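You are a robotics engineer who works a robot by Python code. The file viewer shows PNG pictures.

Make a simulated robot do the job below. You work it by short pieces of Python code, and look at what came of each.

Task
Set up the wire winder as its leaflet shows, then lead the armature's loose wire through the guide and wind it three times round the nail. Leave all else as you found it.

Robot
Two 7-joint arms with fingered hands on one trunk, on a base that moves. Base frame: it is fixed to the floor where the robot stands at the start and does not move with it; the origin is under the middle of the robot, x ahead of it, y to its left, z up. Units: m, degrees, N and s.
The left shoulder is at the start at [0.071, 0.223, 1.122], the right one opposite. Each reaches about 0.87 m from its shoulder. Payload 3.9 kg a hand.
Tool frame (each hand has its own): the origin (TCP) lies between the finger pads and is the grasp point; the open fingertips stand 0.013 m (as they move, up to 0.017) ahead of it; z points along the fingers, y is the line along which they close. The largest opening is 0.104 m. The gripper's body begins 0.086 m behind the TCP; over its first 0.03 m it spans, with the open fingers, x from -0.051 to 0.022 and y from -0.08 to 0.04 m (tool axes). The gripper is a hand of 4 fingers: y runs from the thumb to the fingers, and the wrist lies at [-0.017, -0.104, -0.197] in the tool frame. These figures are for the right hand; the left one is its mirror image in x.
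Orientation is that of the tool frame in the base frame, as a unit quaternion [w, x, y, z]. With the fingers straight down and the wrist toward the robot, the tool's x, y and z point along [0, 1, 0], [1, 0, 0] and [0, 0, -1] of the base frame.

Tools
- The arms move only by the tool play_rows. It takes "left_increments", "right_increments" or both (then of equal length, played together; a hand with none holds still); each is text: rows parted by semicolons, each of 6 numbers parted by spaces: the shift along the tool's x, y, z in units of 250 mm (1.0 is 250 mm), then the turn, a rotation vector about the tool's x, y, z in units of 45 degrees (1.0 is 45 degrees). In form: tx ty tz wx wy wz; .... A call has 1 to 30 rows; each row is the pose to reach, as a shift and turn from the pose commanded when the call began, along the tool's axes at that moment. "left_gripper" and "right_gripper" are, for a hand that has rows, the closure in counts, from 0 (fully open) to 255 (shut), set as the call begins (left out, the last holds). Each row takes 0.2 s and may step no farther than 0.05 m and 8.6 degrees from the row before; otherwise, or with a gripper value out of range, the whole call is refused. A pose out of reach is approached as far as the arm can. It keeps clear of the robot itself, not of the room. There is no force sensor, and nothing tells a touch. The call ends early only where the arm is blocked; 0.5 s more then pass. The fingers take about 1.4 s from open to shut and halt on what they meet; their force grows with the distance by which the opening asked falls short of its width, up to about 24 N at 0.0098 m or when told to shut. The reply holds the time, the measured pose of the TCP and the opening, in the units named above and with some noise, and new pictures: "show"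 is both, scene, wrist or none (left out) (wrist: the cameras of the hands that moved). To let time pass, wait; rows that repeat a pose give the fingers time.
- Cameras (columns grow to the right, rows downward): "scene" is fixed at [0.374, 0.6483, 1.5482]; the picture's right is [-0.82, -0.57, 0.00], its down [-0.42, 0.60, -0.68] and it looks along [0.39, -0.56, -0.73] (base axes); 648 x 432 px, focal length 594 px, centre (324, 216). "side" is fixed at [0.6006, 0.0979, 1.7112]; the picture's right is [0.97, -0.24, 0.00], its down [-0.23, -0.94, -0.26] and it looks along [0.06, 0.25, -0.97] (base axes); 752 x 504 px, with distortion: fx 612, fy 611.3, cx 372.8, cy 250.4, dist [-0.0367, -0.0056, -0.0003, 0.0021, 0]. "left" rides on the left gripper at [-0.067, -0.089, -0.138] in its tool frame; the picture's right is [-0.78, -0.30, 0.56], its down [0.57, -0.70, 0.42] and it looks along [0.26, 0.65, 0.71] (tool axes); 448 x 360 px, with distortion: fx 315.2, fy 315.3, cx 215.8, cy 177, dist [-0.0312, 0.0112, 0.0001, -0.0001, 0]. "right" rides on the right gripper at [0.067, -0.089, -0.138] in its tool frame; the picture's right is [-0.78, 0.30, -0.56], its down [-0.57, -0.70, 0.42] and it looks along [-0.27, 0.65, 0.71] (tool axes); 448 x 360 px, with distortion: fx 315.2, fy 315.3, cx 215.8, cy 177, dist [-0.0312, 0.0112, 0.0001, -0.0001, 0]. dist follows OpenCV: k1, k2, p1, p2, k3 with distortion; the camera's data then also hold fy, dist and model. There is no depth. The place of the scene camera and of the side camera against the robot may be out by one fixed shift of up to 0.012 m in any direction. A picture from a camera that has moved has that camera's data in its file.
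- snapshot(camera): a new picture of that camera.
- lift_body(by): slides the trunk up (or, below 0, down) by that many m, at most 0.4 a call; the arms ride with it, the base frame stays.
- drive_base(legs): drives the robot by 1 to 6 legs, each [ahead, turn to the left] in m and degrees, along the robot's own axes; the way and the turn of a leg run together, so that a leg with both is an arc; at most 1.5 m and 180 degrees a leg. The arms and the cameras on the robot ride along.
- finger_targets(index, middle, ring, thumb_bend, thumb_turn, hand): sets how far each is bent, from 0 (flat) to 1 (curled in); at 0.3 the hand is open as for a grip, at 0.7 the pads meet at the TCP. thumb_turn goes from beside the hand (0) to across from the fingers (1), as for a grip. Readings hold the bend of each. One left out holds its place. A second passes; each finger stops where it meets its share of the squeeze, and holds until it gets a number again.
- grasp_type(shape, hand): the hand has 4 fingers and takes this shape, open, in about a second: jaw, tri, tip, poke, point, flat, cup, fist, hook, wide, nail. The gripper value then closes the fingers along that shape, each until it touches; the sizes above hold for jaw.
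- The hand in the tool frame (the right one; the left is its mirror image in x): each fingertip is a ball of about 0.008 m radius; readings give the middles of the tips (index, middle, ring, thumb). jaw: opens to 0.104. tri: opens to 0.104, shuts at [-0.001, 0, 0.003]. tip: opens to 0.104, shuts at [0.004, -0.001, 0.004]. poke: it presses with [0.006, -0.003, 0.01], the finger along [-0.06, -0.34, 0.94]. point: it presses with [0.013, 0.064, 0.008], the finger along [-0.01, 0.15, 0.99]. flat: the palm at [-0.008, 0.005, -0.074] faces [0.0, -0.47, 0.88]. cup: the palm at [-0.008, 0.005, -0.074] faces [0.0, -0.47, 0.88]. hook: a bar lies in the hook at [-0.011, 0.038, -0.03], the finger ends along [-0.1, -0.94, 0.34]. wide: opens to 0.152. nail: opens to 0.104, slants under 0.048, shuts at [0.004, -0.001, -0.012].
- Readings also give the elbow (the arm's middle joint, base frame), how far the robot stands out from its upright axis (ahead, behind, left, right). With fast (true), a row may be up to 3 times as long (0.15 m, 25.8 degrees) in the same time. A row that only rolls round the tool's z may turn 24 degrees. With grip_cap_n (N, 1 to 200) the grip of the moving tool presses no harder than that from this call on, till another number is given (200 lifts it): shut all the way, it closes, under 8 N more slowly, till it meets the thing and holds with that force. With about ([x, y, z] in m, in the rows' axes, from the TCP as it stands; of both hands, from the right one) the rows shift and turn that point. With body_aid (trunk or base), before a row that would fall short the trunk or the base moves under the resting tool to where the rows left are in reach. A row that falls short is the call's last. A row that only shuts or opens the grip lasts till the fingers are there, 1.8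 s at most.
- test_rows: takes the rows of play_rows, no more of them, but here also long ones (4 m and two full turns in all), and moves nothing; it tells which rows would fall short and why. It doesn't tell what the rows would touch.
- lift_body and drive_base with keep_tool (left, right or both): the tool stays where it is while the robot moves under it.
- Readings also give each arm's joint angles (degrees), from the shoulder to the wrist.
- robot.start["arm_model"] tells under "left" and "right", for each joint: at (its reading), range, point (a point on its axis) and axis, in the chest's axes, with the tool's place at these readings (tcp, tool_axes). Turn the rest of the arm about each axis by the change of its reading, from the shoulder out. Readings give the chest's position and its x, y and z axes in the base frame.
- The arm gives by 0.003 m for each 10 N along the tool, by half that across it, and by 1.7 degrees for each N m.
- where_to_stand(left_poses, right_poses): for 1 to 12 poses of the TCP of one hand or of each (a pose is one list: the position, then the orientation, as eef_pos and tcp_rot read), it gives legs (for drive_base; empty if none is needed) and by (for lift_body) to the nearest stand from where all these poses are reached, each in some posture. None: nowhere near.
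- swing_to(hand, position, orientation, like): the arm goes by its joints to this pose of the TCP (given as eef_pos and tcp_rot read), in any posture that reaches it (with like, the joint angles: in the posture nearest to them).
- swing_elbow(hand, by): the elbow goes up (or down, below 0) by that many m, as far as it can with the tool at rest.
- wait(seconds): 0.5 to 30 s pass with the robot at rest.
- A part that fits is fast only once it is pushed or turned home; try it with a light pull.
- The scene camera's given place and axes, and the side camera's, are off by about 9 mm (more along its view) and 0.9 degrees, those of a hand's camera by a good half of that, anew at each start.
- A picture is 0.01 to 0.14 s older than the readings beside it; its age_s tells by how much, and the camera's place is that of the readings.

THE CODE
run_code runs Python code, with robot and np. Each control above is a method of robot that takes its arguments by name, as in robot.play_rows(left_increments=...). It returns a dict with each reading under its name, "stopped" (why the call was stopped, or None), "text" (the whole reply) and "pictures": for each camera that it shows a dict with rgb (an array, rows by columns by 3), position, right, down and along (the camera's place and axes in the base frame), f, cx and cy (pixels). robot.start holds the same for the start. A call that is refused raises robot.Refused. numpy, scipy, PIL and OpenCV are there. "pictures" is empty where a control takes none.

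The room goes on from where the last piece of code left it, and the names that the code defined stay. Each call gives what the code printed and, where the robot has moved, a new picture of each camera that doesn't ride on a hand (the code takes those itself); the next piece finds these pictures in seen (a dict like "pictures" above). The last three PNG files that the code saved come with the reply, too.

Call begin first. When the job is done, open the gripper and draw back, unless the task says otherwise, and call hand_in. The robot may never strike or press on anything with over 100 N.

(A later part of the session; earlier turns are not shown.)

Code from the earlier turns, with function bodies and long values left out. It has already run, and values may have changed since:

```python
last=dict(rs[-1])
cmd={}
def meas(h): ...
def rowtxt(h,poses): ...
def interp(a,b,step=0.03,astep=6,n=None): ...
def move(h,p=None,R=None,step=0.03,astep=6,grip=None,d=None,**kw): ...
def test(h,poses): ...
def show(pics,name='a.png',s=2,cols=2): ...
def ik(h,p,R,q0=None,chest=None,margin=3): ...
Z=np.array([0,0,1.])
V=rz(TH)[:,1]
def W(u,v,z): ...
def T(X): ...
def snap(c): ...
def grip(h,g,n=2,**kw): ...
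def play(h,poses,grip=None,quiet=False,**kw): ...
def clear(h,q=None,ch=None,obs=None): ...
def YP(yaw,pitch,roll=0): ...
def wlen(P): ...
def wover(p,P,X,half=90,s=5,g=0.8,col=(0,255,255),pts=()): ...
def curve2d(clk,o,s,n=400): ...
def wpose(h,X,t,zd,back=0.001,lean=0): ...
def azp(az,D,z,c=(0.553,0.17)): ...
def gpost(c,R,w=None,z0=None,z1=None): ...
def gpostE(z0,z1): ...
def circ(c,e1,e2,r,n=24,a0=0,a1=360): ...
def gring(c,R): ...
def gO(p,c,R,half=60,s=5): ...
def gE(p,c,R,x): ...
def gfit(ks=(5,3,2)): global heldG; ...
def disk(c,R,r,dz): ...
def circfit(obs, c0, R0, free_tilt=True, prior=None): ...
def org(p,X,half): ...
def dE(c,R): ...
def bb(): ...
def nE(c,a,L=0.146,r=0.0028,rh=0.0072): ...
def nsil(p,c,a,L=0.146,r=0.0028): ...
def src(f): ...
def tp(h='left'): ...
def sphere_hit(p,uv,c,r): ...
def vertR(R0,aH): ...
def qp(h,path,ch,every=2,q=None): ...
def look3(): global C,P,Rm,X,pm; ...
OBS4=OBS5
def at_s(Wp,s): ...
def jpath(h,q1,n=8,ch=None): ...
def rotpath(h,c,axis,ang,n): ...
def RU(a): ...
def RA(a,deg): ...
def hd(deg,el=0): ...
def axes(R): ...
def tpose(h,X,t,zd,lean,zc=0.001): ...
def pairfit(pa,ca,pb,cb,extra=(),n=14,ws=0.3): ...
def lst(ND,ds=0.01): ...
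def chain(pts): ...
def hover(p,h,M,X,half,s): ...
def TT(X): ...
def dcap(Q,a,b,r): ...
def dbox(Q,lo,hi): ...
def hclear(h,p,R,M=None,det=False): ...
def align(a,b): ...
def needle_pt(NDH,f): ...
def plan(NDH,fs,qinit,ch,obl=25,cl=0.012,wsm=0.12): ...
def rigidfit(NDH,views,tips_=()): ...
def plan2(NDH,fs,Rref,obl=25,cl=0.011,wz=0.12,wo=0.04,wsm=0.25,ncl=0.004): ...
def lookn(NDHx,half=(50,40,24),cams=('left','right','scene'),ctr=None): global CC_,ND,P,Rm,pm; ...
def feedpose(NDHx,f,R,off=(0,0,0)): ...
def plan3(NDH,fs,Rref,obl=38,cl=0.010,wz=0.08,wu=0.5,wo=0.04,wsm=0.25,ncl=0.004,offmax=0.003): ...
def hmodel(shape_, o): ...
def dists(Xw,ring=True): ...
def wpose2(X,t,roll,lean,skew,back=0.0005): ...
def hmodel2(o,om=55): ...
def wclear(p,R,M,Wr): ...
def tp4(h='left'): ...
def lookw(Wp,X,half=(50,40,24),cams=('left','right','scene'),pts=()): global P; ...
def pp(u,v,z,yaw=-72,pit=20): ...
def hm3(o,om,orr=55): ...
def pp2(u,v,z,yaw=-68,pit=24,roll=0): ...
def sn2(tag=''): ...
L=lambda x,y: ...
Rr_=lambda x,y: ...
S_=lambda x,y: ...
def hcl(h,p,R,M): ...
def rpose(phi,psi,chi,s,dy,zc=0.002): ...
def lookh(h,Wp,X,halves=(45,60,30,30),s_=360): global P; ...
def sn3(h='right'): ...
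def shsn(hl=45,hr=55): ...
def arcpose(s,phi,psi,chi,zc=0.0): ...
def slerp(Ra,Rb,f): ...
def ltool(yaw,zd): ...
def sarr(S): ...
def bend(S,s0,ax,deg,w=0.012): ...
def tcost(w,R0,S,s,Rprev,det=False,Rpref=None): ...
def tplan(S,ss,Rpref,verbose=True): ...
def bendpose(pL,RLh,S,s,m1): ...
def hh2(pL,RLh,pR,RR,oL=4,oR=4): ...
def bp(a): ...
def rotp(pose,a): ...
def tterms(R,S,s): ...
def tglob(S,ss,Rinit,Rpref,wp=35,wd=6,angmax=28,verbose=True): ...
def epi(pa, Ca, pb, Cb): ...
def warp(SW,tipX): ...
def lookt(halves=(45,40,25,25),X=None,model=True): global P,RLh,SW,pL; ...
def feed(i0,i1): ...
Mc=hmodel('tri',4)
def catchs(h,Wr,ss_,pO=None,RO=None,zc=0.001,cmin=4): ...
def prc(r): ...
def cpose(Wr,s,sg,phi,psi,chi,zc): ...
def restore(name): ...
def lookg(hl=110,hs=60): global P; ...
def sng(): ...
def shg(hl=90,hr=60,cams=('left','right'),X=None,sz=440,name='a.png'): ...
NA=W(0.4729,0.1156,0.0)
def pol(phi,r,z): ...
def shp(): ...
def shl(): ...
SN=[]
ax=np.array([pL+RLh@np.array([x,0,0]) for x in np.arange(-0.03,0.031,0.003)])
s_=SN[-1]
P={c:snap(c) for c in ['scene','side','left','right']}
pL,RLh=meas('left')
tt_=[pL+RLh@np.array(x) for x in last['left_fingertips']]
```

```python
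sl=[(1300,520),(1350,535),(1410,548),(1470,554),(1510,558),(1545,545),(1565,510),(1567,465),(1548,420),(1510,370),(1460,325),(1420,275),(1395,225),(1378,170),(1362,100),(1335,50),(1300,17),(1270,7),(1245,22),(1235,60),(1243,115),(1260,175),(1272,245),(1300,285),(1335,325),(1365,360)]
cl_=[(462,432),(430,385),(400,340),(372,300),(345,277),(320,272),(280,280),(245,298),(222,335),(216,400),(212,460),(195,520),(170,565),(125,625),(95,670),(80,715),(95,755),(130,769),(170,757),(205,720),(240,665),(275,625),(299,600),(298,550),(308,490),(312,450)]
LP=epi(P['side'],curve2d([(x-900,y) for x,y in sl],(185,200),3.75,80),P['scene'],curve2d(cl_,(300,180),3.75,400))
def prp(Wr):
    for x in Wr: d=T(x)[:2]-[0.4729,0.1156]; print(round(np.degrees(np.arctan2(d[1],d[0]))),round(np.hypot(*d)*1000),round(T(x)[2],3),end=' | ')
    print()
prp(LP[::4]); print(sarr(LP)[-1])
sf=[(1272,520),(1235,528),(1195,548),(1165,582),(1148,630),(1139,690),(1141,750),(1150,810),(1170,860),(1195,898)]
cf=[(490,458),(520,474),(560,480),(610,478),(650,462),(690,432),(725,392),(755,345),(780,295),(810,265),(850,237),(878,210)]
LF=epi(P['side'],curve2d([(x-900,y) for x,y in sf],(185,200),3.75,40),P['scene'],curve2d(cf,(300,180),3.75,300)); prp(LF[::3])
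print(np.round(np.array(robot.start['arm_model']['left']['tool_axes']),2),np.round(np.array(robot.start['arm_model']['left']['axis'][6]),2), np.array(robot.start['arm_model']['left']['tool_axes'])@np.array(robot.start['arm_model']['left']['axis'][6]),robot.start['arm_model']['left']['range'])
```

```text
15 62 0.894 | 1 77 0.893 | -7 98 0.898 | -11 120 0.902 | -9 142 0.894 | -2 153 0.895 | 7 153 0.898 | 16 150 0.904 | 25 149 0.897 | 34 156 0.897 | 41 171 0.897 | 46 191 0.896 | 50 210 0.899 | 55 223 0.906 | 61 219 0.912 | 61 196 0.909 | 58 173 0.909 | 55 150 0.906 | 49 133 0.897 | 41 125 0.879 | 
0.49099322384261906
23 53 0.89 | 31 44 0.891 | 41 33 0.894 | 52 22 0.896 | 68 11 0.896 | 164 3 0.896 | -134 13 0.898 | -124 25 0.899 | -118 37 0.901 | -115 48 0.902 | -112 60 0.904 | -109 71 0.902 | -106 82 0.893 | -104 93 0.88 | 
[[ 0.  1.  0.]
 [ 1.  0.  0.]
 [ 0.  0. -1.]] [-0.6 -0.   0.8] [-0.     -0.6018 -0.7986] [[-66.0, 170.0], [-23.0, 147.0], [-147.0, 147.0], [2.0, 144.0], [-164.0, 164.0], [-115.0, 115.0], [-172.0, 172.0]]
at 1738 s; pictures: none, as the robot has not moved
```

```python
move('right',W(0.34,-0.23,0.93),YP(75,48),step=0.02)
from scipy.interpolate import PchipInterpolator as PC_
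KF=np.array([ # phi, yaw, slope, outward lean
 [254,-14,-5,-7],[275,4,2,-5],[300,22,12,-3],[325,36,22,0],[345,45,25,5],[375,52,25,15],[400,48,25,25],[430,34,24,34],[465,14,20,40],[500,-6,12,45],[530,-20,4,45],[560,-28,-4,32],[590,-24,-6,10],[614,-14,-5,-5]],float)
kf=PC_(KF[:,0],KF[:,1:])
def wpose3(phi,L,zw,dsl=0,dlean=0):
    ph=(phi-254)%360+254; yaw,sl_,ln=kf(ph); sl_+=dsl; ln+=dlean
    z=-Z*np.cos(np.radians(ln))-hd(phi)*np.sin(np.radians(ln)); y=hd(yaw)
    R=RA(np.cross(-Z,z)/max(np.linalg.norm(np.cross(-Z,z)),1e-9),abs(ln))@ltool(yaw,-Z) if abs(ln)>1e-3 else ltool(yaw,-Z)
    d=hd(phi)*np.cos(np.radians(sl_))+Z*np.sin(np.radians(sl_)); dt=R.T@-d
    be=np.arccos(dt[0]); sh=0.010*(1-np.cos(be))+0.008*(be-np.sin(be))
    p=NA+zw*Z+(L-sh)*d
    return p,R,dict(al=round(np.degrees(np.arctan2(dt[0],dt[1]))%360),gam=round(np.degrees(np.arccos(dt[2]))),sh=round(sh*1000),r=round((L-sh)*np.cos(np.radians(sl_))*1000),z=round(p[2],3))
q=np.array(last['left_joint angles'])
for phi in range(254,1260,20):
    L=0.19-0.042*max(phi-330,0)/360; zw=0.897+0.008*(phi-254)/360
    p,R,i=wpose3(phi,L,zw); q,e=ik('left',p,R,q); hc=hclear('left',p,R,Mc,True)
    print(phi,i,'clr',min(hc.values()),min(hc,key=hc.get),'loop',round(wclear(p,R,Mc,LP)*1000),q.round(0),round(e,1),round(clear('left',q,obs=OBS4),3))
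```

```text
right uvz [ 0.34   -0.2267  0.9298] err mm [ 0.   3.3 -0.2] deg [-0.1 -0.2  0.2] w 0.0194
254 {'al': 88, 'gam': 102, 'sh': 0, 'r': 189, 'z': np.float64(0.88)} clr 43 plate loop 169 [  3.  22. -59. 100. -16. -58.  67.] 0.0 0.123
274 {'al': 91, 'gam': 93, 'sh': 0, 'r': 190, 'z': np.float64(0.903)} clr 65 plate loop 143 [ 10.  12. -53.  90. -20. -69.  76.] 0.0 0.135
294 {'al': 96, 'gam': 84, 'sh': 0, 'r': 187, 'z': np.float64(0.929)} clr 80 post loop 116 [ 17.   6. -47.  82. -19. -78.  82.] 0.0 0.147
314 {'al': 104, 'gam': 73, 'sh': 1, 'r': 180, 'z': np.float64(0.958)} clr 66 post loop 99 [ 24.   5. -40.  77. -18. -85.  84.] 0.0 0.139
334 {'al': 114, 'gam': 64, 'sh': 2, 'r': 171, 'z': np.float64(0.975)} clr 47 post loop 77 [ 28.   6. -33.  74. -15. -91.  85.] 0.0 0.132
354 {'al': 126, 'gam': 57, 'sh': 4, 'r': 166, 'z': np.float64(0.977)} clr 55 post loop 71 [ 31.   8. -27.  70. -11. -96.  83.] 0.0 0.128
374 {'al': 142, 'gam': 50, 'sh': 7, 'r': 161, 'z': np.float64(0.975)} clr 62 arm loop 58 [ 29.  12. -20.  72.  -5. -99.  77.] 0.0 0.132
394 {'al': 165, 'gam': 42, 'sh': 11, 'r': 155, 'z': np.float64(0.972)} clr 47 post loop 61 [  22.   16.  -11.   82.    4. -100.   68.] 0.0 0.144
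414 {'al': 191, 'gam': 36, 'sh': 17, 'r': 149, 'z': np.float64(0.969)} clr 36 post loop 49 [ 10.  17.  -1.  96.  14. -96.  57.] 0.0 0.171
434 {'al': 222, 'gam': 31, 'sh': 21, 'r': 143, 'z': np.float64(0.964)} clr 53 post loop 55 [ -6.  11.  10. 110.  24. -84.  42.] 0.0 0.175
454 {'al': 254, 'gam': 30, 'sh': 24, 'r': 141, 'z': np.float64(0.957)} clr 90 post loop 83 [-23.   5.  14. 119.  37. -65.  21.] 0.0 0.163
474 {'al': 285, 'gam': 30, 'sh': 24, 'r': 141, 'z': np.float64(0.949)} clr 106 plate loop 127 [-37.  -1.  14. 123.  59. -47. -12.] 0.0 0.199
494 {'al': 317, 'gam': 32, 'sh': 22, 'r': 145, 'z': np.float64(0.937)} clr 106 plate loop 170 [-45. -14.  19. 121.  87. -48. -61.] 0.0 0.213
514 {'al': 347, 'gam': 37, 'sh': 17, 'r': 150, 'z': np.float64(0.925)} clr 115 plate loop 190 [ -54.  -20.   14.  120.  102.  -50. -101.] 0.0 0.235
534 {'al': 15, 'gam': 43, 'sh': 11, 'r': 155, 'z': np.float64(0.911)} clr 120 plate loop 199 [ -62.  -20.    1.  119.  109.  -42. -134.] 0.0 0.252
554 {'al': 41, 'gam': 58, 'sh': 6, 'r': 158, 'z': np.float64(0.895)} clr 110 plate loop 202 [ -63.   -9.  -25.  123.   67.   -5. -112.] 0.0 0.234
574 {'al': 61, 'gam': 73, 'sh': 2, 'r': 159, 'z': np.float64(0.889)} clr 89 plate loop 189 [-57. -20. -32. 105. -62. -13.   7.] 0.0 0.194
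594 {'al': 77, 'gam': 89, 'sh': 0, 'r': 158, 'z': np.float64(0.888)} clr 62 plate loop 168 [-39. -20. -33. 104. -39. -40.   1.] 0.0 0.145
614 {'al': 88, 'gam': 102, 'sh': 0, 'r': 156, 'z': np.float64(0.891)} clr 54 plate loop 140 [-25. -20. -26. 101. -24. -49.   9.] 0.0 0.1
634 {'al': 91, 'gam': 93, 'sh': 0, 'r': 154, 'z': np.float64(0.91)} clr 72 plate loop 118 [-14. -20. -25.  92. -41. -54.  38.] 0.0 0.11
654 {'al': 96, 'gam': 84, 'sh': 0, 'r': 150, 'z': np.float64(0.931)} clr 60 post loop 95 [ -2. -20. -21.  85. -47. -63.  55.] 0.0 0.12
674 {'al': 104, 'gam': 73, 'sh': 1, 'r': 142, 'z': np.float64(0.953)} clr 41 post loop 77 [  7. -20. -14.  80. -49. -72.  62.] 0.0 0.127
694 {'al': 114, 'gam': 64, 'sh': 2, 'r': 133, 'z': np.float64(0.966)} clr 32 post loop 58 [ 15. -19.  -7.  77. -49. -79.  66.] 0.0 0.13
714 {'al': 126, 'gam': 57, 'sh': 4, 'r': 128, 'z': np.float64(0.967)} clr 36 post loop 55 [ 21. -16.  -0.  73. -46. -86.  65.] 0.0 0.132
734 {'al': 142, 'gam': 50, 'sh': 7, 'r': 123, 'z': np.float64(0.965)} clr 45 arm loop 50 [ 24. -14.   7.  74. -41. -92.  60.] 0.0 0.13
754 {'al': 165, 'gam': 42, 'sh': 11, 'r': 117, 'z': np.float64(0.963)} clr 42 arm loop 58 [ 22. -13.  14.  82. -31. -95.  49.] 0.0 0.132
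774 {'al': 191, 'gam': 36, 'sh': 17, 'r': 110, 'z': np.float64(0.959)} clr 36 post loop 46 [ 15. -14.  20.  95. -17. -94.  36.] 0.0 0.145
794 {'al': 222, 'gam': 31, 'sh': 21, 'r': 105, 'z': np.float64(0.955)} clr 49 post loop 50 [  4. -17.  25. 109.   0. -88.  21.] 0.0 0.147
814 {'al': 254, 'gam': 30, 'sh': 24, 'r': 101, 'z': np.float64(0.95)} clr 78 nail loop 73 [-12. -20.  25. 119.  22. -75.   5.] 0.0 0.153
834 {'al': 285, 'gam': 30, 'sh': 24, 'r': 101, 'z': np.float64(0.944)} clr 77 nail loop 106 [-29. -20.  21. 123.  48. -58. -20.] 0.0 0.174
854 {'al': 317, 'gam': 32, 'sh': 22, 'r': 104, 'z': np.float64(0.935)} clr 79 nail loop 137 [-40. -20.  18. 121.  78. -49. -60.] 0.0 0.192
874 {'al': 347, 'gam': 37, 'sh': 17, 'r': 108, 'z': np.float64(0.927)} clr 82 nail loop 150 [-49. -20.  11. 119.  96. -45. -98.] 0.0 0.206
894 {'al': 15, 'gam': 43, 'sh': 11, 'r': 113, 'z': np.float64(0.917)} clr 84 nail loop 159 [ -56.  -20.    0.  120.  101.  -37. -128.] 0.0 0.212
914 {'al': 41, 'gam': 58, 'sh': 6, 'r': 116, 'z': np.float64(0.906)} clr 83 nail loop 161 [ -60.  -20.  -21.  123.   51.  -15. -103.] 0.0 0.194
934 {'al': 61, 'gam': 73, 'sh': 2, 'r': 117, 'z': np.float64(0.901)} clr 73 nail loop 153 [-51. -20. -30. 109. -42. -20. -12.] 0.0 0.159
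954 {'al': 77, 'gam': 89, 'sh': 0, 'r': 116, 'z': np.float64(0.9)} clr 64 plate loop 132 [-36. -20. -28. 108. -30. -44.  -8.] 0.0 0.116
974 {'al': 88, 'gam': 102, 'sh': 0, 'r': 114, 'z': np.float64(0.903)} clr 48 nail loop 107 [-25. -20. -21. 106. -18. -52.   1.] 0.0 0.078
994 {'al': 91, 'gam': 93, 'sh': 0, 'r': 112, 'z': np.float64(0.917)} clr 54 nail loop 94 [-17. -20. -22.  98. -36. -54.  30.] 0.0 0.087
1014 {'al': 96, 'gam': 84, 'sh': 0, 'r': 109, 'z': np.float64(0.932)} clr 45 post loop 78 [ -9. -20. -20.  92. -46. -62.  49.] 0.0 0.096
1034 {'al': 104, 'gam': 73, 'sh': 1, 'r': 102, 'z': np.float64(0.948)} clr 35 post loop 64 [ -1. -20. -15.  88. -50. -70.  58.] 0.0 0.105
1054 {'al': 114, 'gam': 64, 'sh': 2, 'r': 95, 'z': np.float64(0.957)} clr 25 post loop 51 [  6. -20.  -9.  84. -51. -78.  63.] 0.0 0.108
1074 {'al': 126, 'gam': 57, 'sh': 4, 'r': 90, 'z': np.float64(0.957)} clr 30 post loop 44 [ 13. -19.  -3.  81. -49. -85.  64.] 0.0 0.109
1094 {'al': 142, 'gam': 50, 'sh': 7, 'r': 85, 'z': np.float64(0.955)} clr 41 arm loop 53 [ 16. -18.   4.  81. -44. -91.  60.] 0.0 0.111
1114 {'al': 165, 'gam': 42, 'sh': 11, 'r': 79, 'z': np.float64(0.953)} clr 38 guide loop 53 [ 16. -17.  10.  87. -34. -94.  49.] 0.0 0.114
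1134 {'al': 191, 'gam': 36, 'sh': 17, 'r': 72, 'z': np.float64(0.95)} clr 39 guide loop 47 [ 10. -18.  16.  98. -21. -93.  38.] 0.0 0.119
1154 {'al': 222, 'gam': 31, 'sh': 21, 'r': 66, 'z': np.float64(0.946)} clr 47 guide loop 50 [ -1. -20.  18. 110.  -2. -84.  25.] 0.0 0.125
1174 {'al': 254, 'gam': 30, 'sh': 24, 'r': 62, 'z': np.float64(0.942)} clr 43 nail loop 67 [-16. -20.  16. 118.  19. -69.   9.] 0.0 0.127
1194 {'al': 285, 'gam': 30, 'sh': 24, 'r': 61, 'z': np.float64(0.938)} clr 40 nail loop 90 [-29. -20.  13. 121.  43. -52. -17.] 0.0 0.144
1214 {'al': 317, 'gam': 32, 'sh': 22, 'r': 63, 'z': np.float64(0.934)} clr 39 nail loop 102 [-40.  -9.   6. 119.  77. -34. -54.] 0.0 0.162
1234 {'al': 347, 'gam': 37, 'sh': 17, 'r': 67, 'z': np.float64(0.929)} clr 40 nail loop 111 [-45. -11.   4. 118.  96. -33. -94.] 0.0 0.169
1254 {'al': 15, 'gam': 43, 'sh': 11, 'r': 71, 'z': np.float64(0.923)} clr 42 nail loop 119 [ -50.  -17.   -1.  119.   95.  -30. -120.] 0.0 0.17
at 1740 s; pictures: scene, side
```

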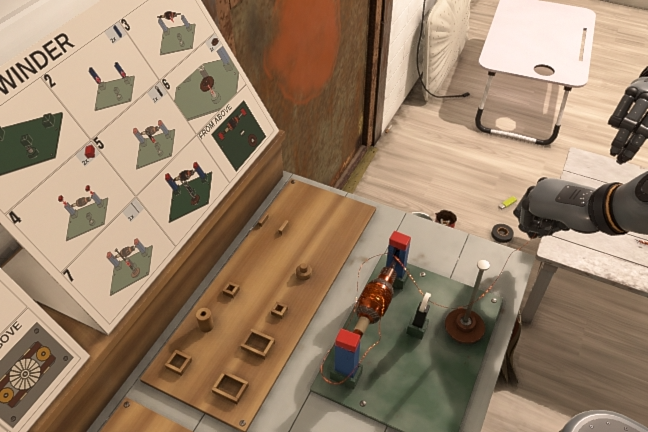

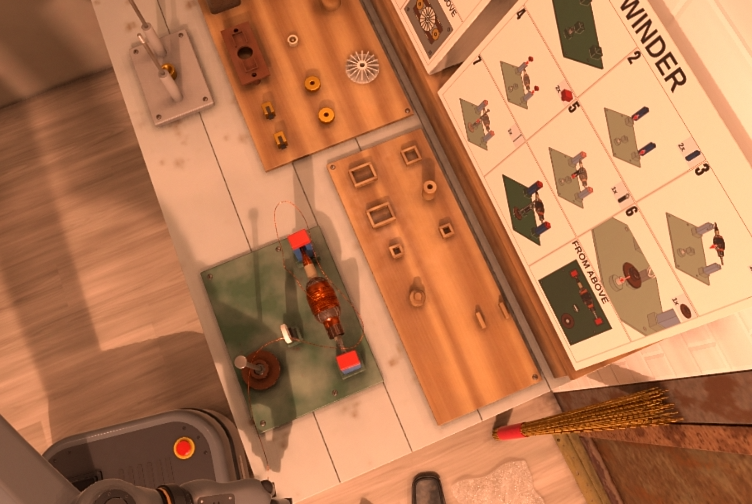

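```python
KF=np.array([[254,-14,-5,-7],[275,4,2,-5],[300,22,12,-3],[325,36,22,0],[345,45,25,5],[375,52,25,15],[400,48,25,25],[430,34,24,34],[465,10,23,38],[500,-22,20,34],[530,-46,13,26],[560,-50,2,13],[590,-35,-6,0],[614,-14,-5,-7]],float)
kf=PC_(KF[:,0],KF[:,1:])
ST_=dict(phi=254.0,L=0.1895,zw=0.897)
def wind(phi,L,zw=None,dstep=2.5,dry=False,**kw):
    zw=ST_['zw'] if zw is None else zw; n=max(int(np.ceil(abs(phi-ST_['phi'])/dstep)),int(np.ceil(abs(L-ST_['L'])/0.003)),1)
    path=[wpose3(ST_['phi']+(phi-ST_['phi'])*k/n,ST_['L']+(L-ST_['L'])*k/n,ST_['zw']+(zw-ST_['zw'])*k/n,**kw)[:2] for k in range(1,n+1)]
    path=interp(cmd['left'],path[0],0.01,4)[:-1]+path
    c=min(hclear('left',p,R,Mc) for p,R in path[::2])*1000; h2_=min(hh2(p,R,*meas('right'),4,20) for p,R in path[::3])
    t_=robot.test_rows(left_increments=rowtxt('left',path[:30]))['text'].split('\n')[0]
    if dry or 'every' not in t_ or c<12 or h2_<15: print('NOT RUN',t_[:250],'clr',round(c),'hh',h2_); return False
    r=play('left',path,quiet=True)
    if r['stopped']: return False
    ST_.update(phi=phi,L=L,zw=zw); print(phi,wpose3(phi,L,zw,**kw)[2],'clr',round(c),'hh',h2_,tp(),np.round(last['left_joint angles'])); return True
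def shw(hs=120,hc=110,hl=110,sz=480):
    show([wover(s[c],None,X,half=hh_,s=sz/2/hh_,g=0.6) for c,hh_,X in (('side',hs,W(0.51,0.10,0.91)),('scene',hc,W(0.5,0.10,0.91)),('left',hl,(250,250))) for s in SN],'a.png',1,len(SN)); print()
SN=[]
for ph in (280,305,330):
    if not wind(ph,0.1895): break
    sng()
shw()
```

```text
280 {'al': 92, 'gam': 91, 'sh': 0, 'r': 189, 'z': np.float64(0.91)} clr 42 hh 77 [[-6.6, 4.0, 4.0], [11.5, 2.7, 2.7], [0.3, -2.1, 1.8]] [ 14.  12. -54.  88. -18. -72.  80.]
305 {'al': 100, 'gam': 78, 'sh': 0, 'r': 183, 'z': np.float64(0.943)} clr 73 hh 99 [[-6.6, 4.0, 4.0], [11.5, 2.7, 2.7], [0.3, -2.1, 1.8]] [ 25.  11. -50.  81. -11. -84.  90.]
330 {'al': 111, 'gam': 66, 'sh': 2, 'r': 173, 'z': np.float64(0.971)} clr 48 hh 190 [[-6.6, 4.0, 4.0], [11.5, 2.7, 2.7], [0.3, -2.1, 1.8]] [ 30.  12. -42.  76.  -7. -92.  91.]
origin (162, 246) s 2.0; origin (162, 246) s 2.0; origin (162, 246) s 2.0; origin (347, 169) s 2.1818181818181817; origin (347, 169) s 2.1818181818181817; origin (347, 169) s 2.1818181818181817; origin (140, 140) s 2.1818181818181817; origin (140, 140) s 2.1818181818181817; origin (140, 140) s 2.1818181818181817;
at 1748 s; pictures: scene, side, a.png
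```

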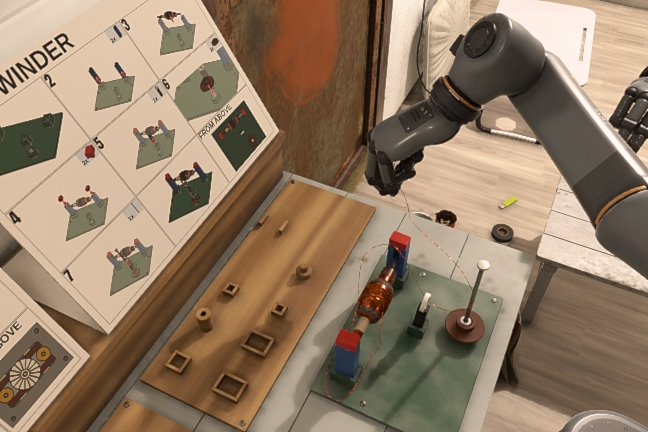

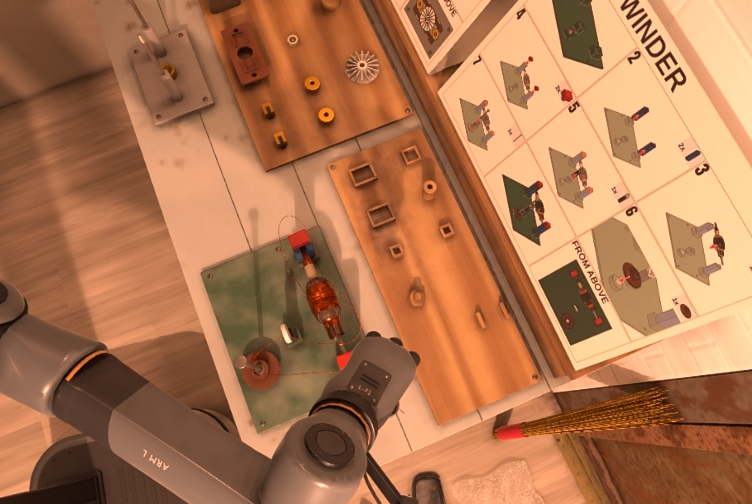

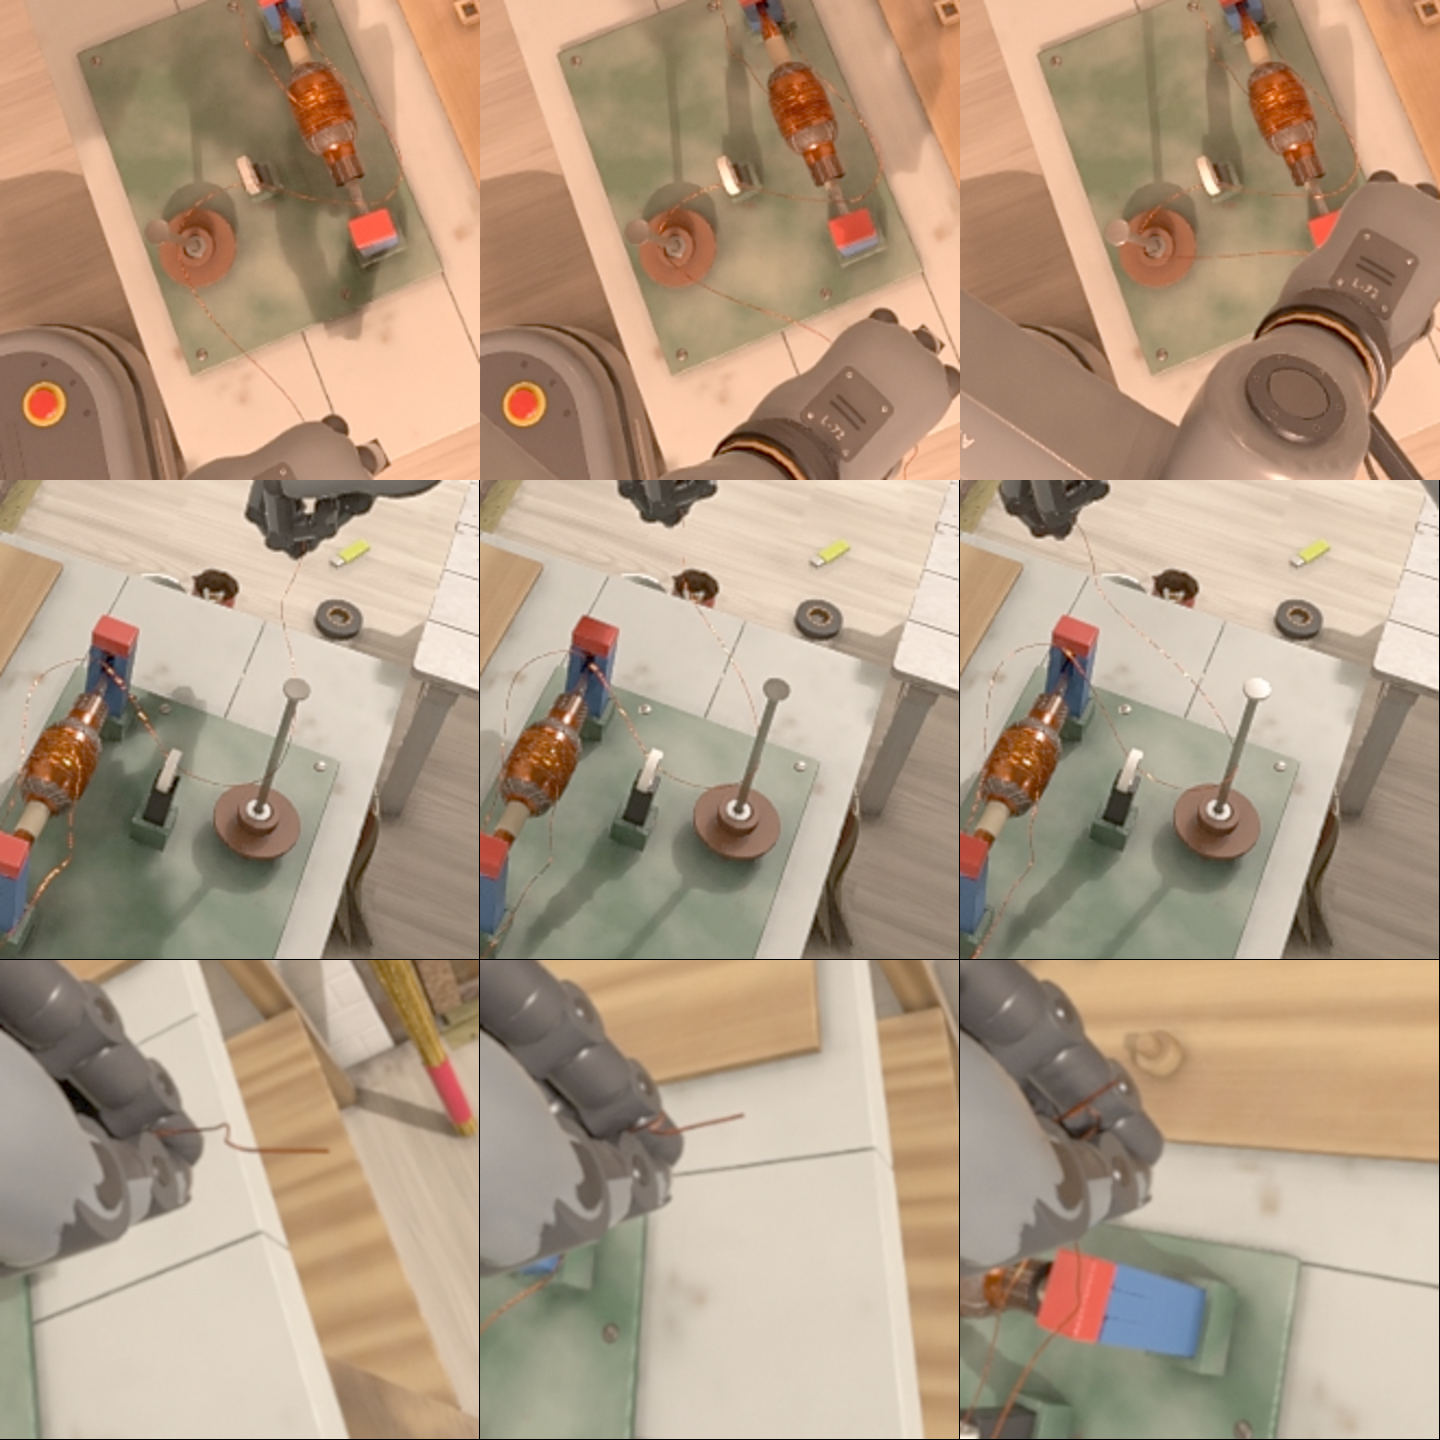

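```python
def rview(yaw,pitch,X,px=(110,150),d=0.27):
    R=YP(yaw,pitch); ri=np.array([-0.78,0.30,-0.56]); dn=np.array([-0.57,-0.70,0.42]); al=np.array([-0.27,0.65,0.71])
    v=al+ri*(px[0]-215.8)/315+dn*(px[1]-177)/315; v/=np.linalg.norm(v)
    return X-R@(np.array([0.067,-0.089,-0.138])+d*v),R
XN=NA+0.9*Z
pO,RO=rview(60,45,XN,(90,150),0.27); print(T(pO),hclear('right',pO,RO,hmodel('tri',22),True),hh2(*meas('left'),pO,RO,4,22))
path=interp(cmd['right'],(pO,RO),0.02,5); print([hh2(*meas('left'),p,R,4,22) for p,R in path]); t_=test('right',path)
```

```text
[ 0.499  -0.0184  0.9198] {'arm': 109, 'post': 88, 'nail': 98, 'plate': 69, 'guide': 129} 70
[255, 240, 225, 211, 197, 182, 167, 151, 136, 121, 108, 94, 82, 70]
every row is in reach
right fingertips at the last pose, as now bent (base frame): [[0.495, 0.074, 0.929], [0.513, 0.067, 0.929], [0.509, 0.006, 0.952], [0.493, 0.046, 0.903]]
at 1748 s; pictures: scene, side
```

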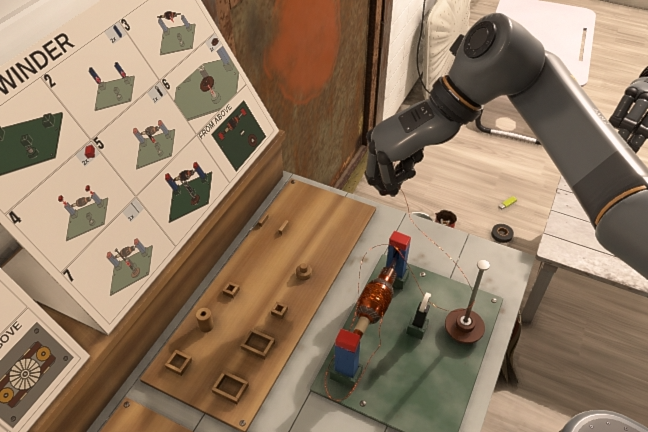

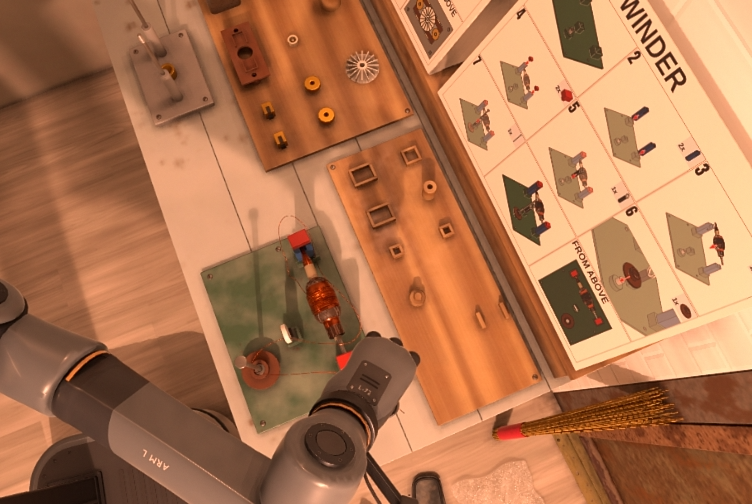

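```python
play('right',path)
def lookW(hr=140,hs=90,hc=100,hl=110):
    global P
    P={c:snap(c) for c in ['scene','side','left','right']}; pL,RLh=meas('left'); Xm=0.65*XN+0.35*pL
    show([wover(P['right'],None,(150,150),half=hr,s=400/hr,g=0.6),wover(P['left'],None,(250,250),half=hl,s=400/hl,g=0.6),wover(P['scene'],None,Xm,half=hc,s=400/hc,g=0.6),wover(P['side'],None,Xm,half=hs,s=400/hs,g=0.6)],'a.png',1,2); print()
lookW()
```

```text
right uvz [ 0.4996 -0.0154  0.9198] err mm [0.6 3.  0. ] deg [ 0.1  0.2 -0. ] w 0.0194
origin (10, 10) s 2.857142857142857; origin (140, 140) s 3.6363636363636362; origin (343, 157) s 4.0; origin (206, 281) s 4.444444444444445;
at 1752 s; pictures: scene, side, a.png
```

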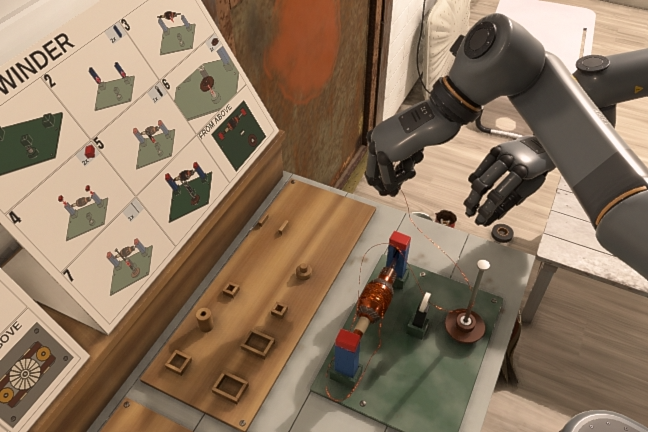

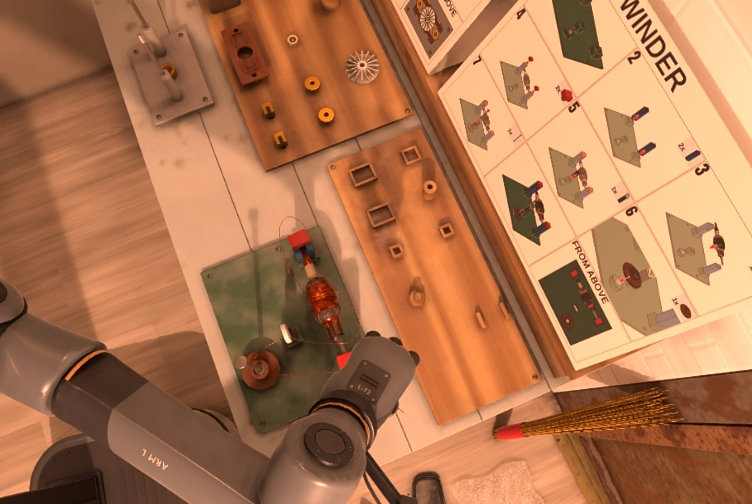

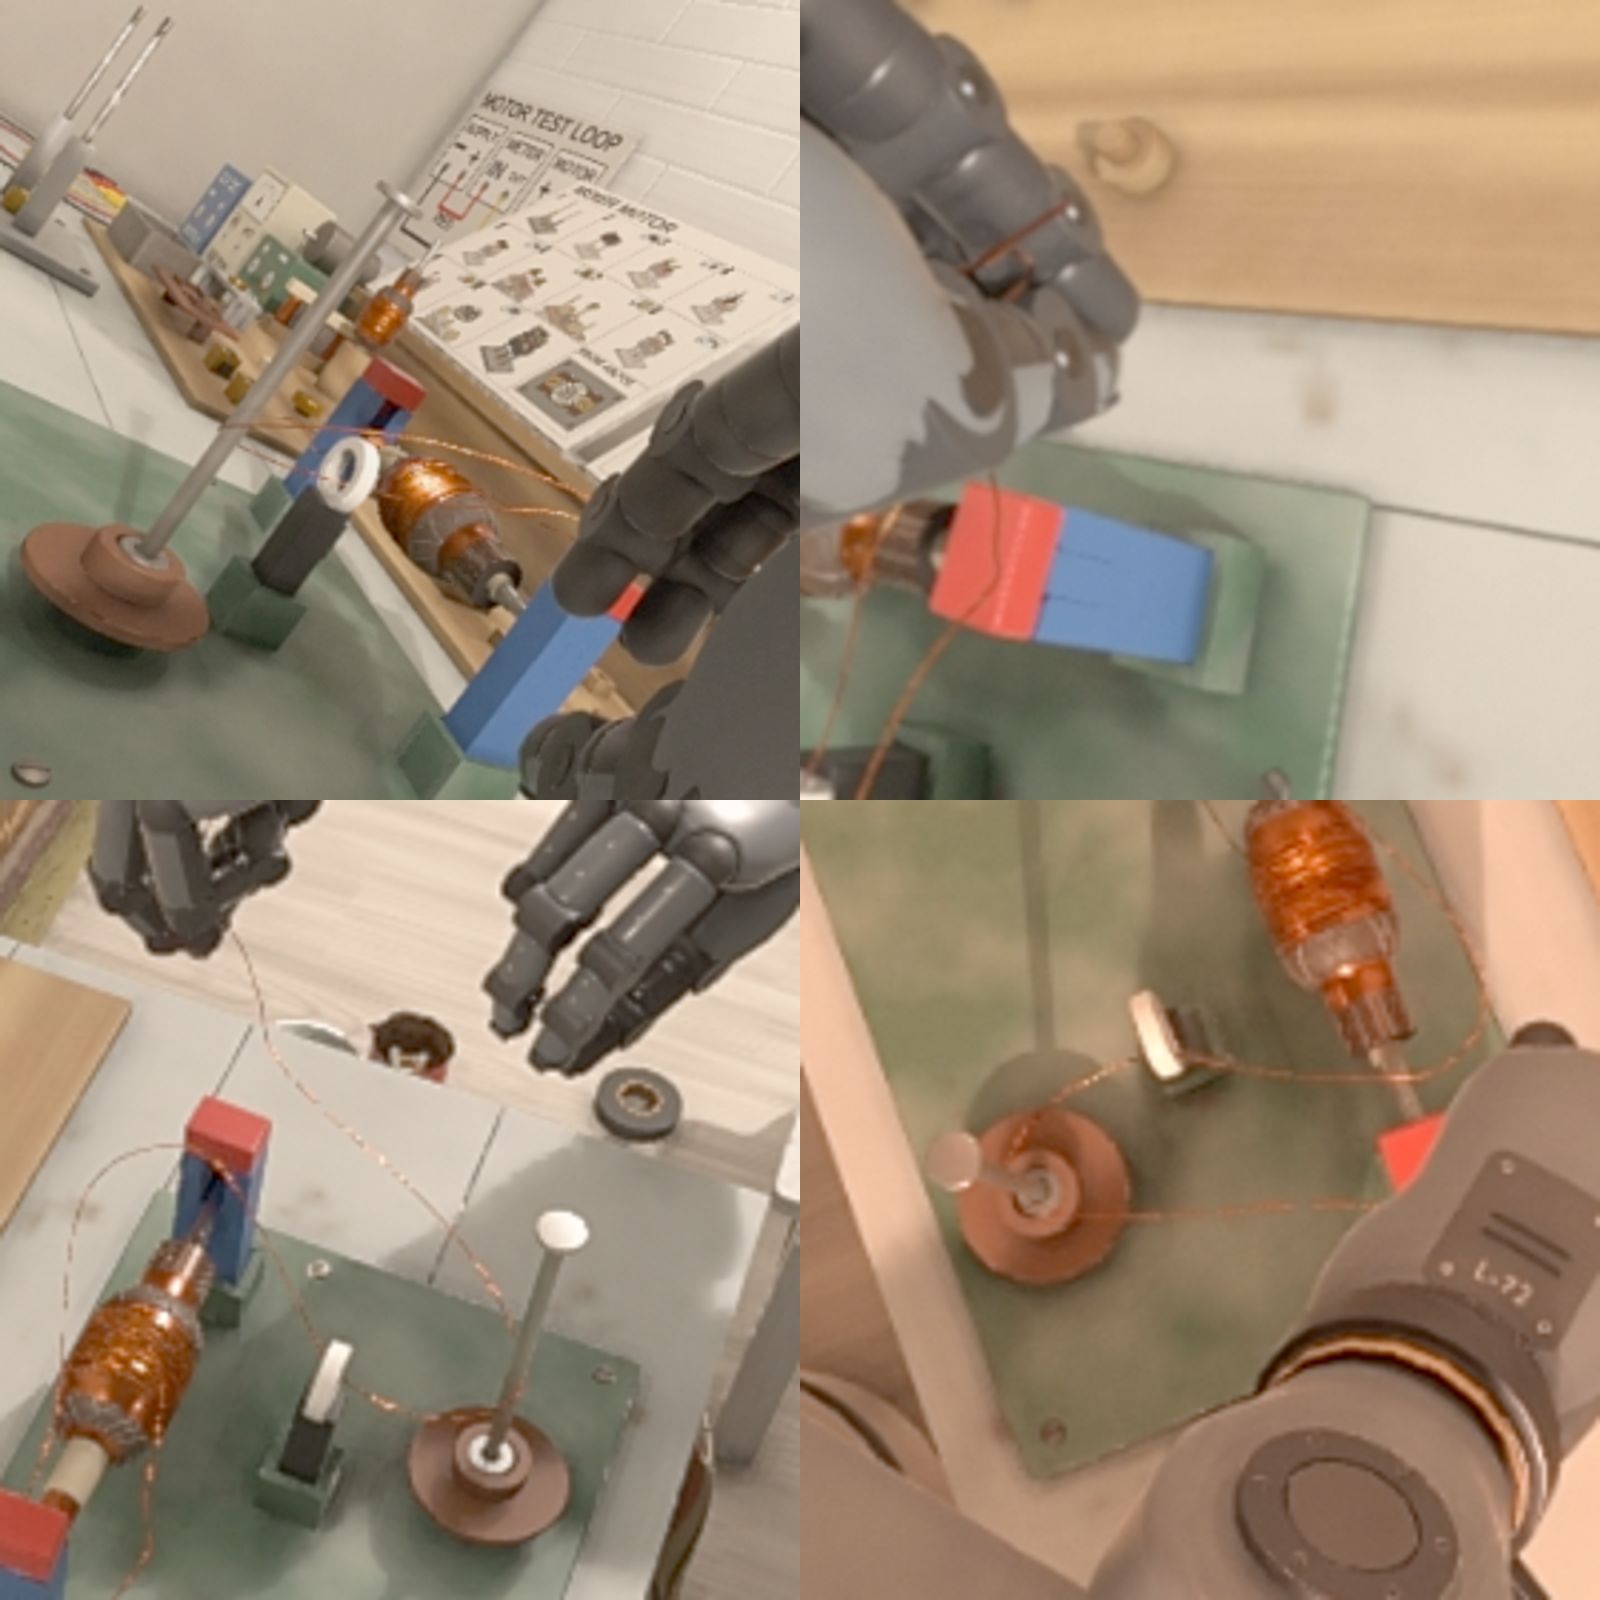

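```python
cc=curve2d([(x,y-800) for x,y in [(235,932),(252,975),(264,1020),(275,1060),(310,1097),(360,1145),(410,1190),(455,1235),(490,1285),(515,1335),(524,1375),(510,1402),(470,1414),(420,1418),(380,1403),(348,1383)]],(343,157),4)
cs=curve2d([(x-800,y-800) for x,y in [(1375,1205),(1300,1207),(1220,1212),(1140,1216),(1080,1218),(1035,1212),(1012,1190),(1012,1155),(1032,1118),(1070,1090),(1110,1068),(1138,1060)]],(206,281),400/90)
cr=curve2d([(592,503),(545,478),(490,455),(430,440),(360,431),(290,427),(245,425),(222,428),(222,438),(250,452),(290,466),(320,474)],(10,10),400/140)
cl=curve2d([(x-800,y) for x,y in [(993,475),(997,520),(997,570),(980,603),(945,640),(915,680),(888,735),(862,798)]],(140,140),400/110)
E1=epi(P['left'],cl[::12],P['scene'],cc[:250]); E2=epi(P['side'],cs[::10],P['scene'],cc[100:])
pL,RLh=meas('left'); prp(E1[::4]); prp(E2[::3]); print(np.round((E1[::6]-pL)@RLh*1000).tolist())
```

```text
-31 151 0.965 | -30 144 0.957 | -30 136 0.947 | -28 126 0.939 | -28 117 0.939 | -27 109 0.939 | -28 102 0.938 | -28 94 0.937 | -29 86 0.935 | 
-28 108 0.935 | -28 98 0.938 | -29 86 0.934 | -30 74 0.931 | -32 62 0.929 | -35 50 0.926 | -40 37 0.921 | -50 24 0.912 | -71 11 0.902 | 116 3 0.89 | 65 15 0.89 | 48 26 0.888 | 36 37 0.885 | 27 47 0.888 | 
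[[19.0, -10.0, 7.0], [30.0, -14.0, 20.0], [44.0, -15.0, 32.0], [56.0, -18.0, 33.0], [67.0, -23.0, 34.0], [77.0, -29.0, 36.0]]
at 1752 s; pictures: none, as the robot has not moved
```

```python
KF[3:9,2]=[23,30,31,30,28,25]; kf=PC_(KF[:,0],KF[:,1:])
def shw(hs=100,hc=100,hl=110,hr=120,sz=440):
    show([wover(s[c],None,X,half=hh_,s=sz/2/hh_,g=0.6) for s in SN for c,hh_,X in (('right',hr,(130,130)),('left',hl,(250,250)),('scene',hc,W(0.52,0.13,0.93)),('side',hs,W(0.52,0.14,0.92)))],'a.png',1,4); print()
SN=[]
for ph in (348,366,385):
    if not wind(ph,0.1895): break
    sng()
shw()
```

```text
348 {'al': 122, 'gam': 54, 'sh': 4, 'r': 160, 'z': np.float64(0.99)} clr 48 hh 73 [[-6.6, 4.0, 4.0], [11.5, 2.7, 2.7], [0.3, -2.1, 1.8]] [ 31.  14. -36.  77.  -4. -98.  88.]
366 {'al': 135, 'gam': 47, 'sh': 6, 'r': 157, 'z': np.float64(0.991)} clr 63 hh 114 [[-6.6, 4.0, 4.0], [11.5, 2.7, 2.7], [0.3, -2.1, 1.8]] [  32.   17.  -31.   76.    1. -102.   85.]
385 {'al': 154, 'gam': 40, 'sh': 10, 'r': 154, 'z': np.float64(0.989)} clr 73 hh 150 [[-6.6, 4.0, 4.0], [11.5, 2.7, 2.7], [0.3, -2.5, 1.9]] [  26.   21.  -22.   82.    8. -103.   78.]
origin (10, 10) s 1.8333333333333333; origin (140, 140) s 2.0; origin (337, 181) s 2.2; origin (178, 233) s 2.2; origin (10, 10) s 1.8333333333333333; origin (140, 140) s 2.0; origin (337, 181) s 2.2; origin (178, 233) s 2.2; origin (10, 10) s 1.8333333333333333; origin (140, 140) s 2.0; origin (337, 181) s 2.2; origin (178, 233) s 2.2;
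at 1758 s; pictures: scene, side, a.png
```

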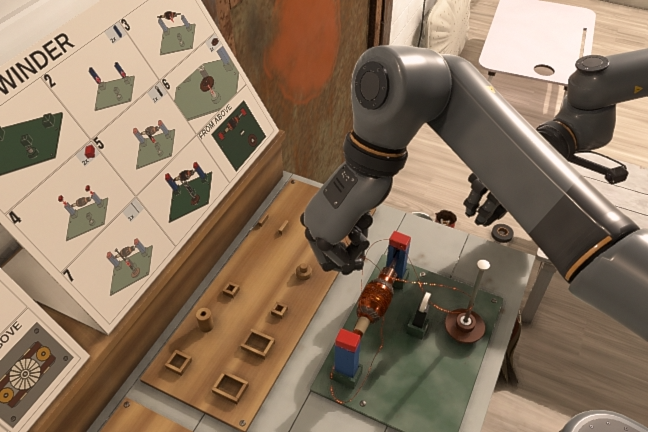

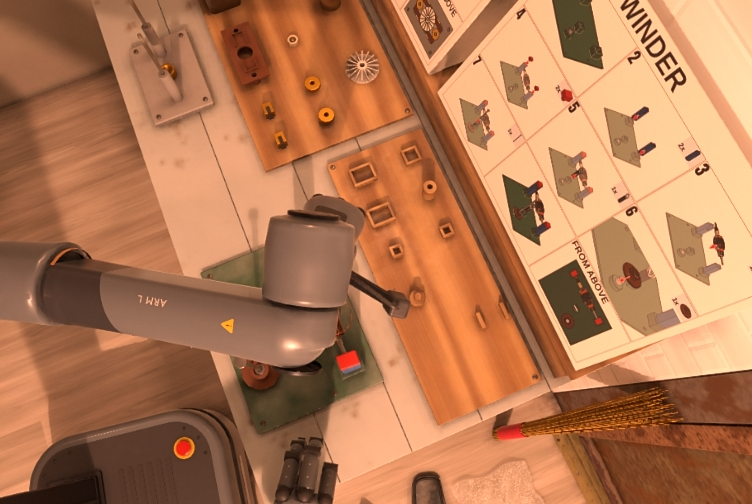

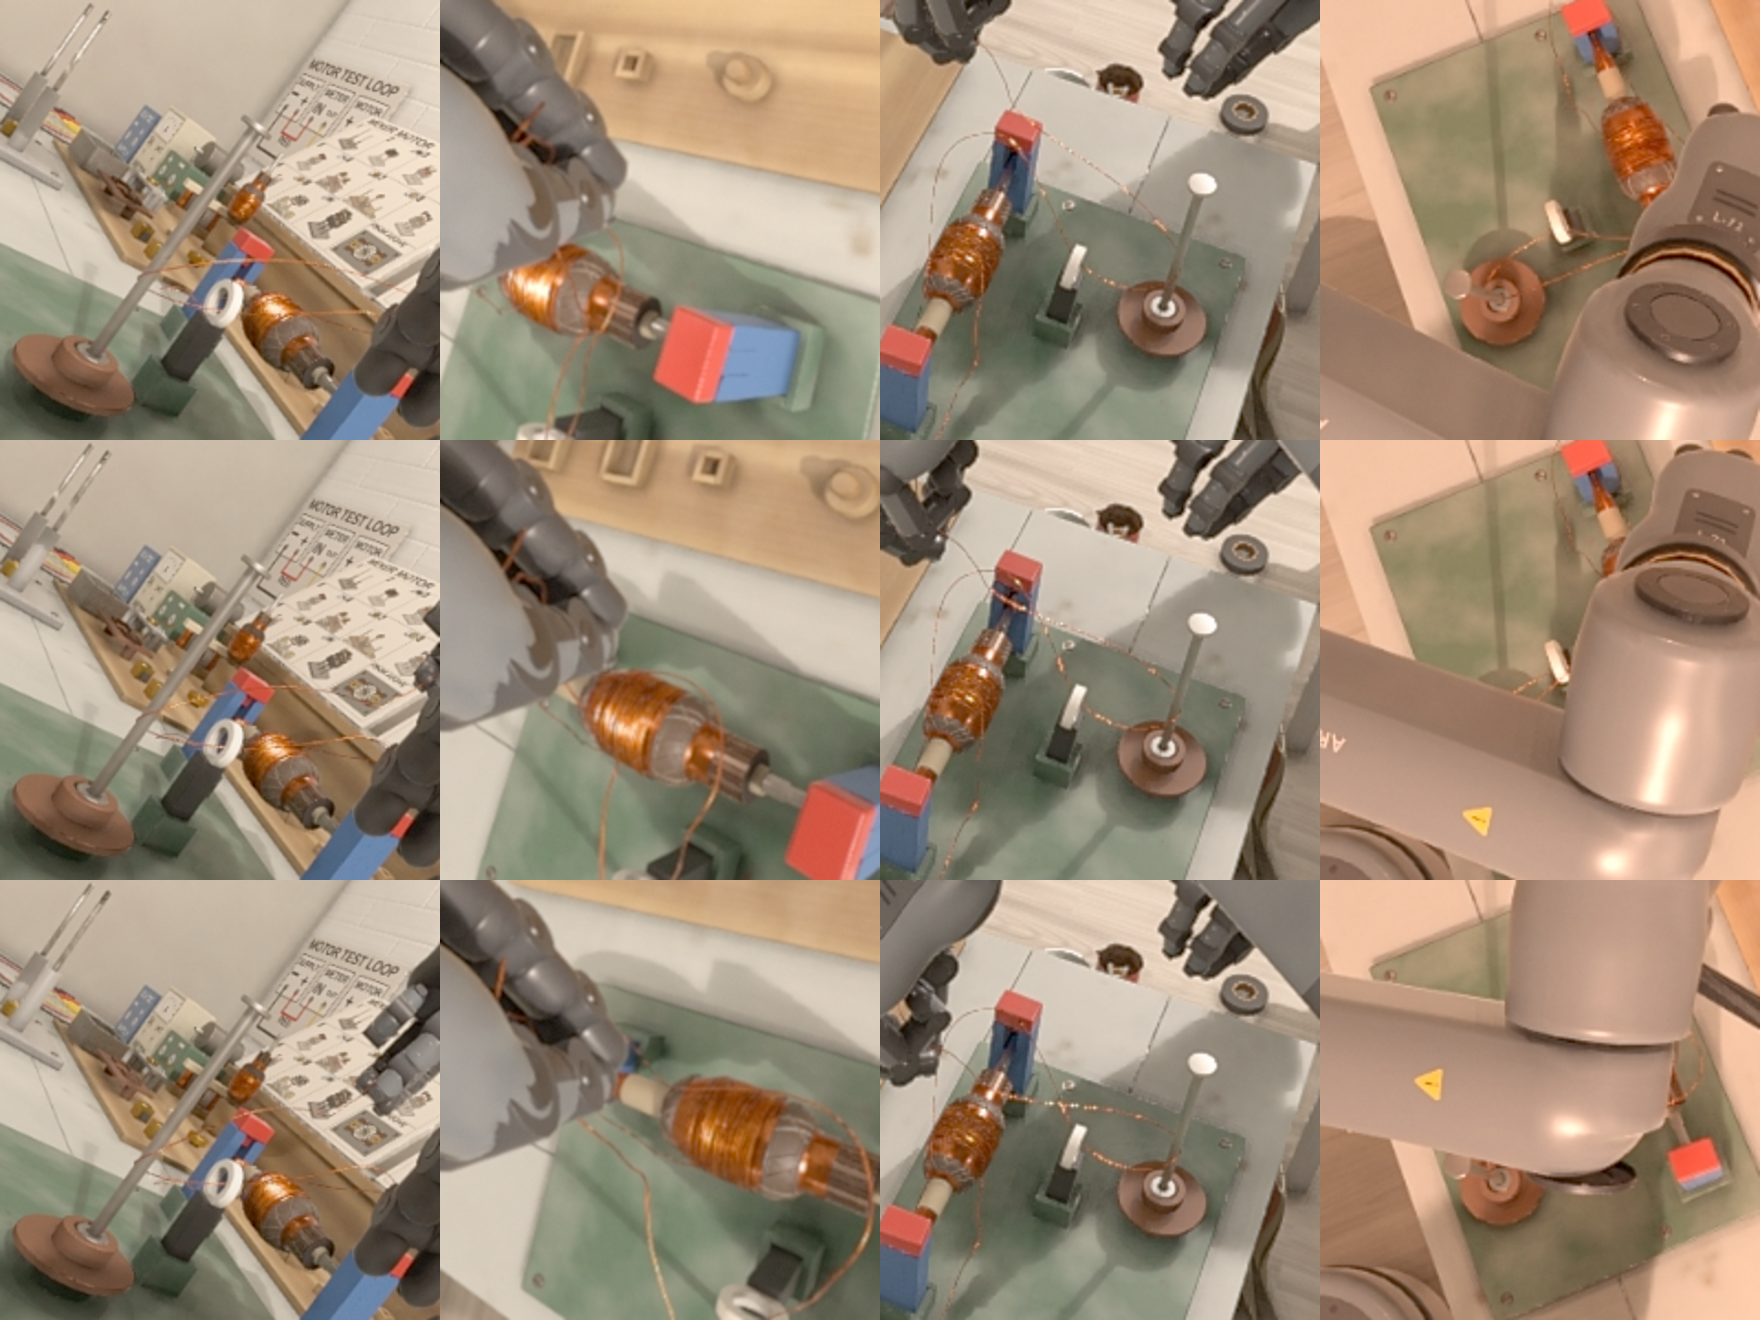

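```python
SN=[]
for ph,L in ((412,0.187),(440,0.184)):
    if not wind(ph,L): break
    sng()
lookW(hr=110,hs=90,hc=100,hl=110)
```

```text
412 {'al': 188, 'gam': 32, 'sh': 16, 'r': 149, 'z': np.float64(0.981)} clr 47 hh 187 [[-6.6, 4.0, 4.0], [11.5, 2.7, 2.7], [0.3, -2.5, 1.9]] [ 11.  25.  -7.  97.  21. -96.  66.]
440 {'al': 232, 'gam': 27, 'sh': 22, 'r': 144, 'z': np.float64(0.971)} clr 47 hh 221 [[-6.6, 4.0, 4.0], [11.5, 2.7, 2.7], [0.3, -2.5, 1.9]] [-15.  23.   5. 116.  34. -73.  46.]
origin (40, 40) s 3.6363636363636362; origin (140, 140) s 3.6363636363636362; origin (357, 216) s 4.0; origin (152, 236) s 4.444444444444445;
at 1764 s; pictures: scene, side, a.png
```

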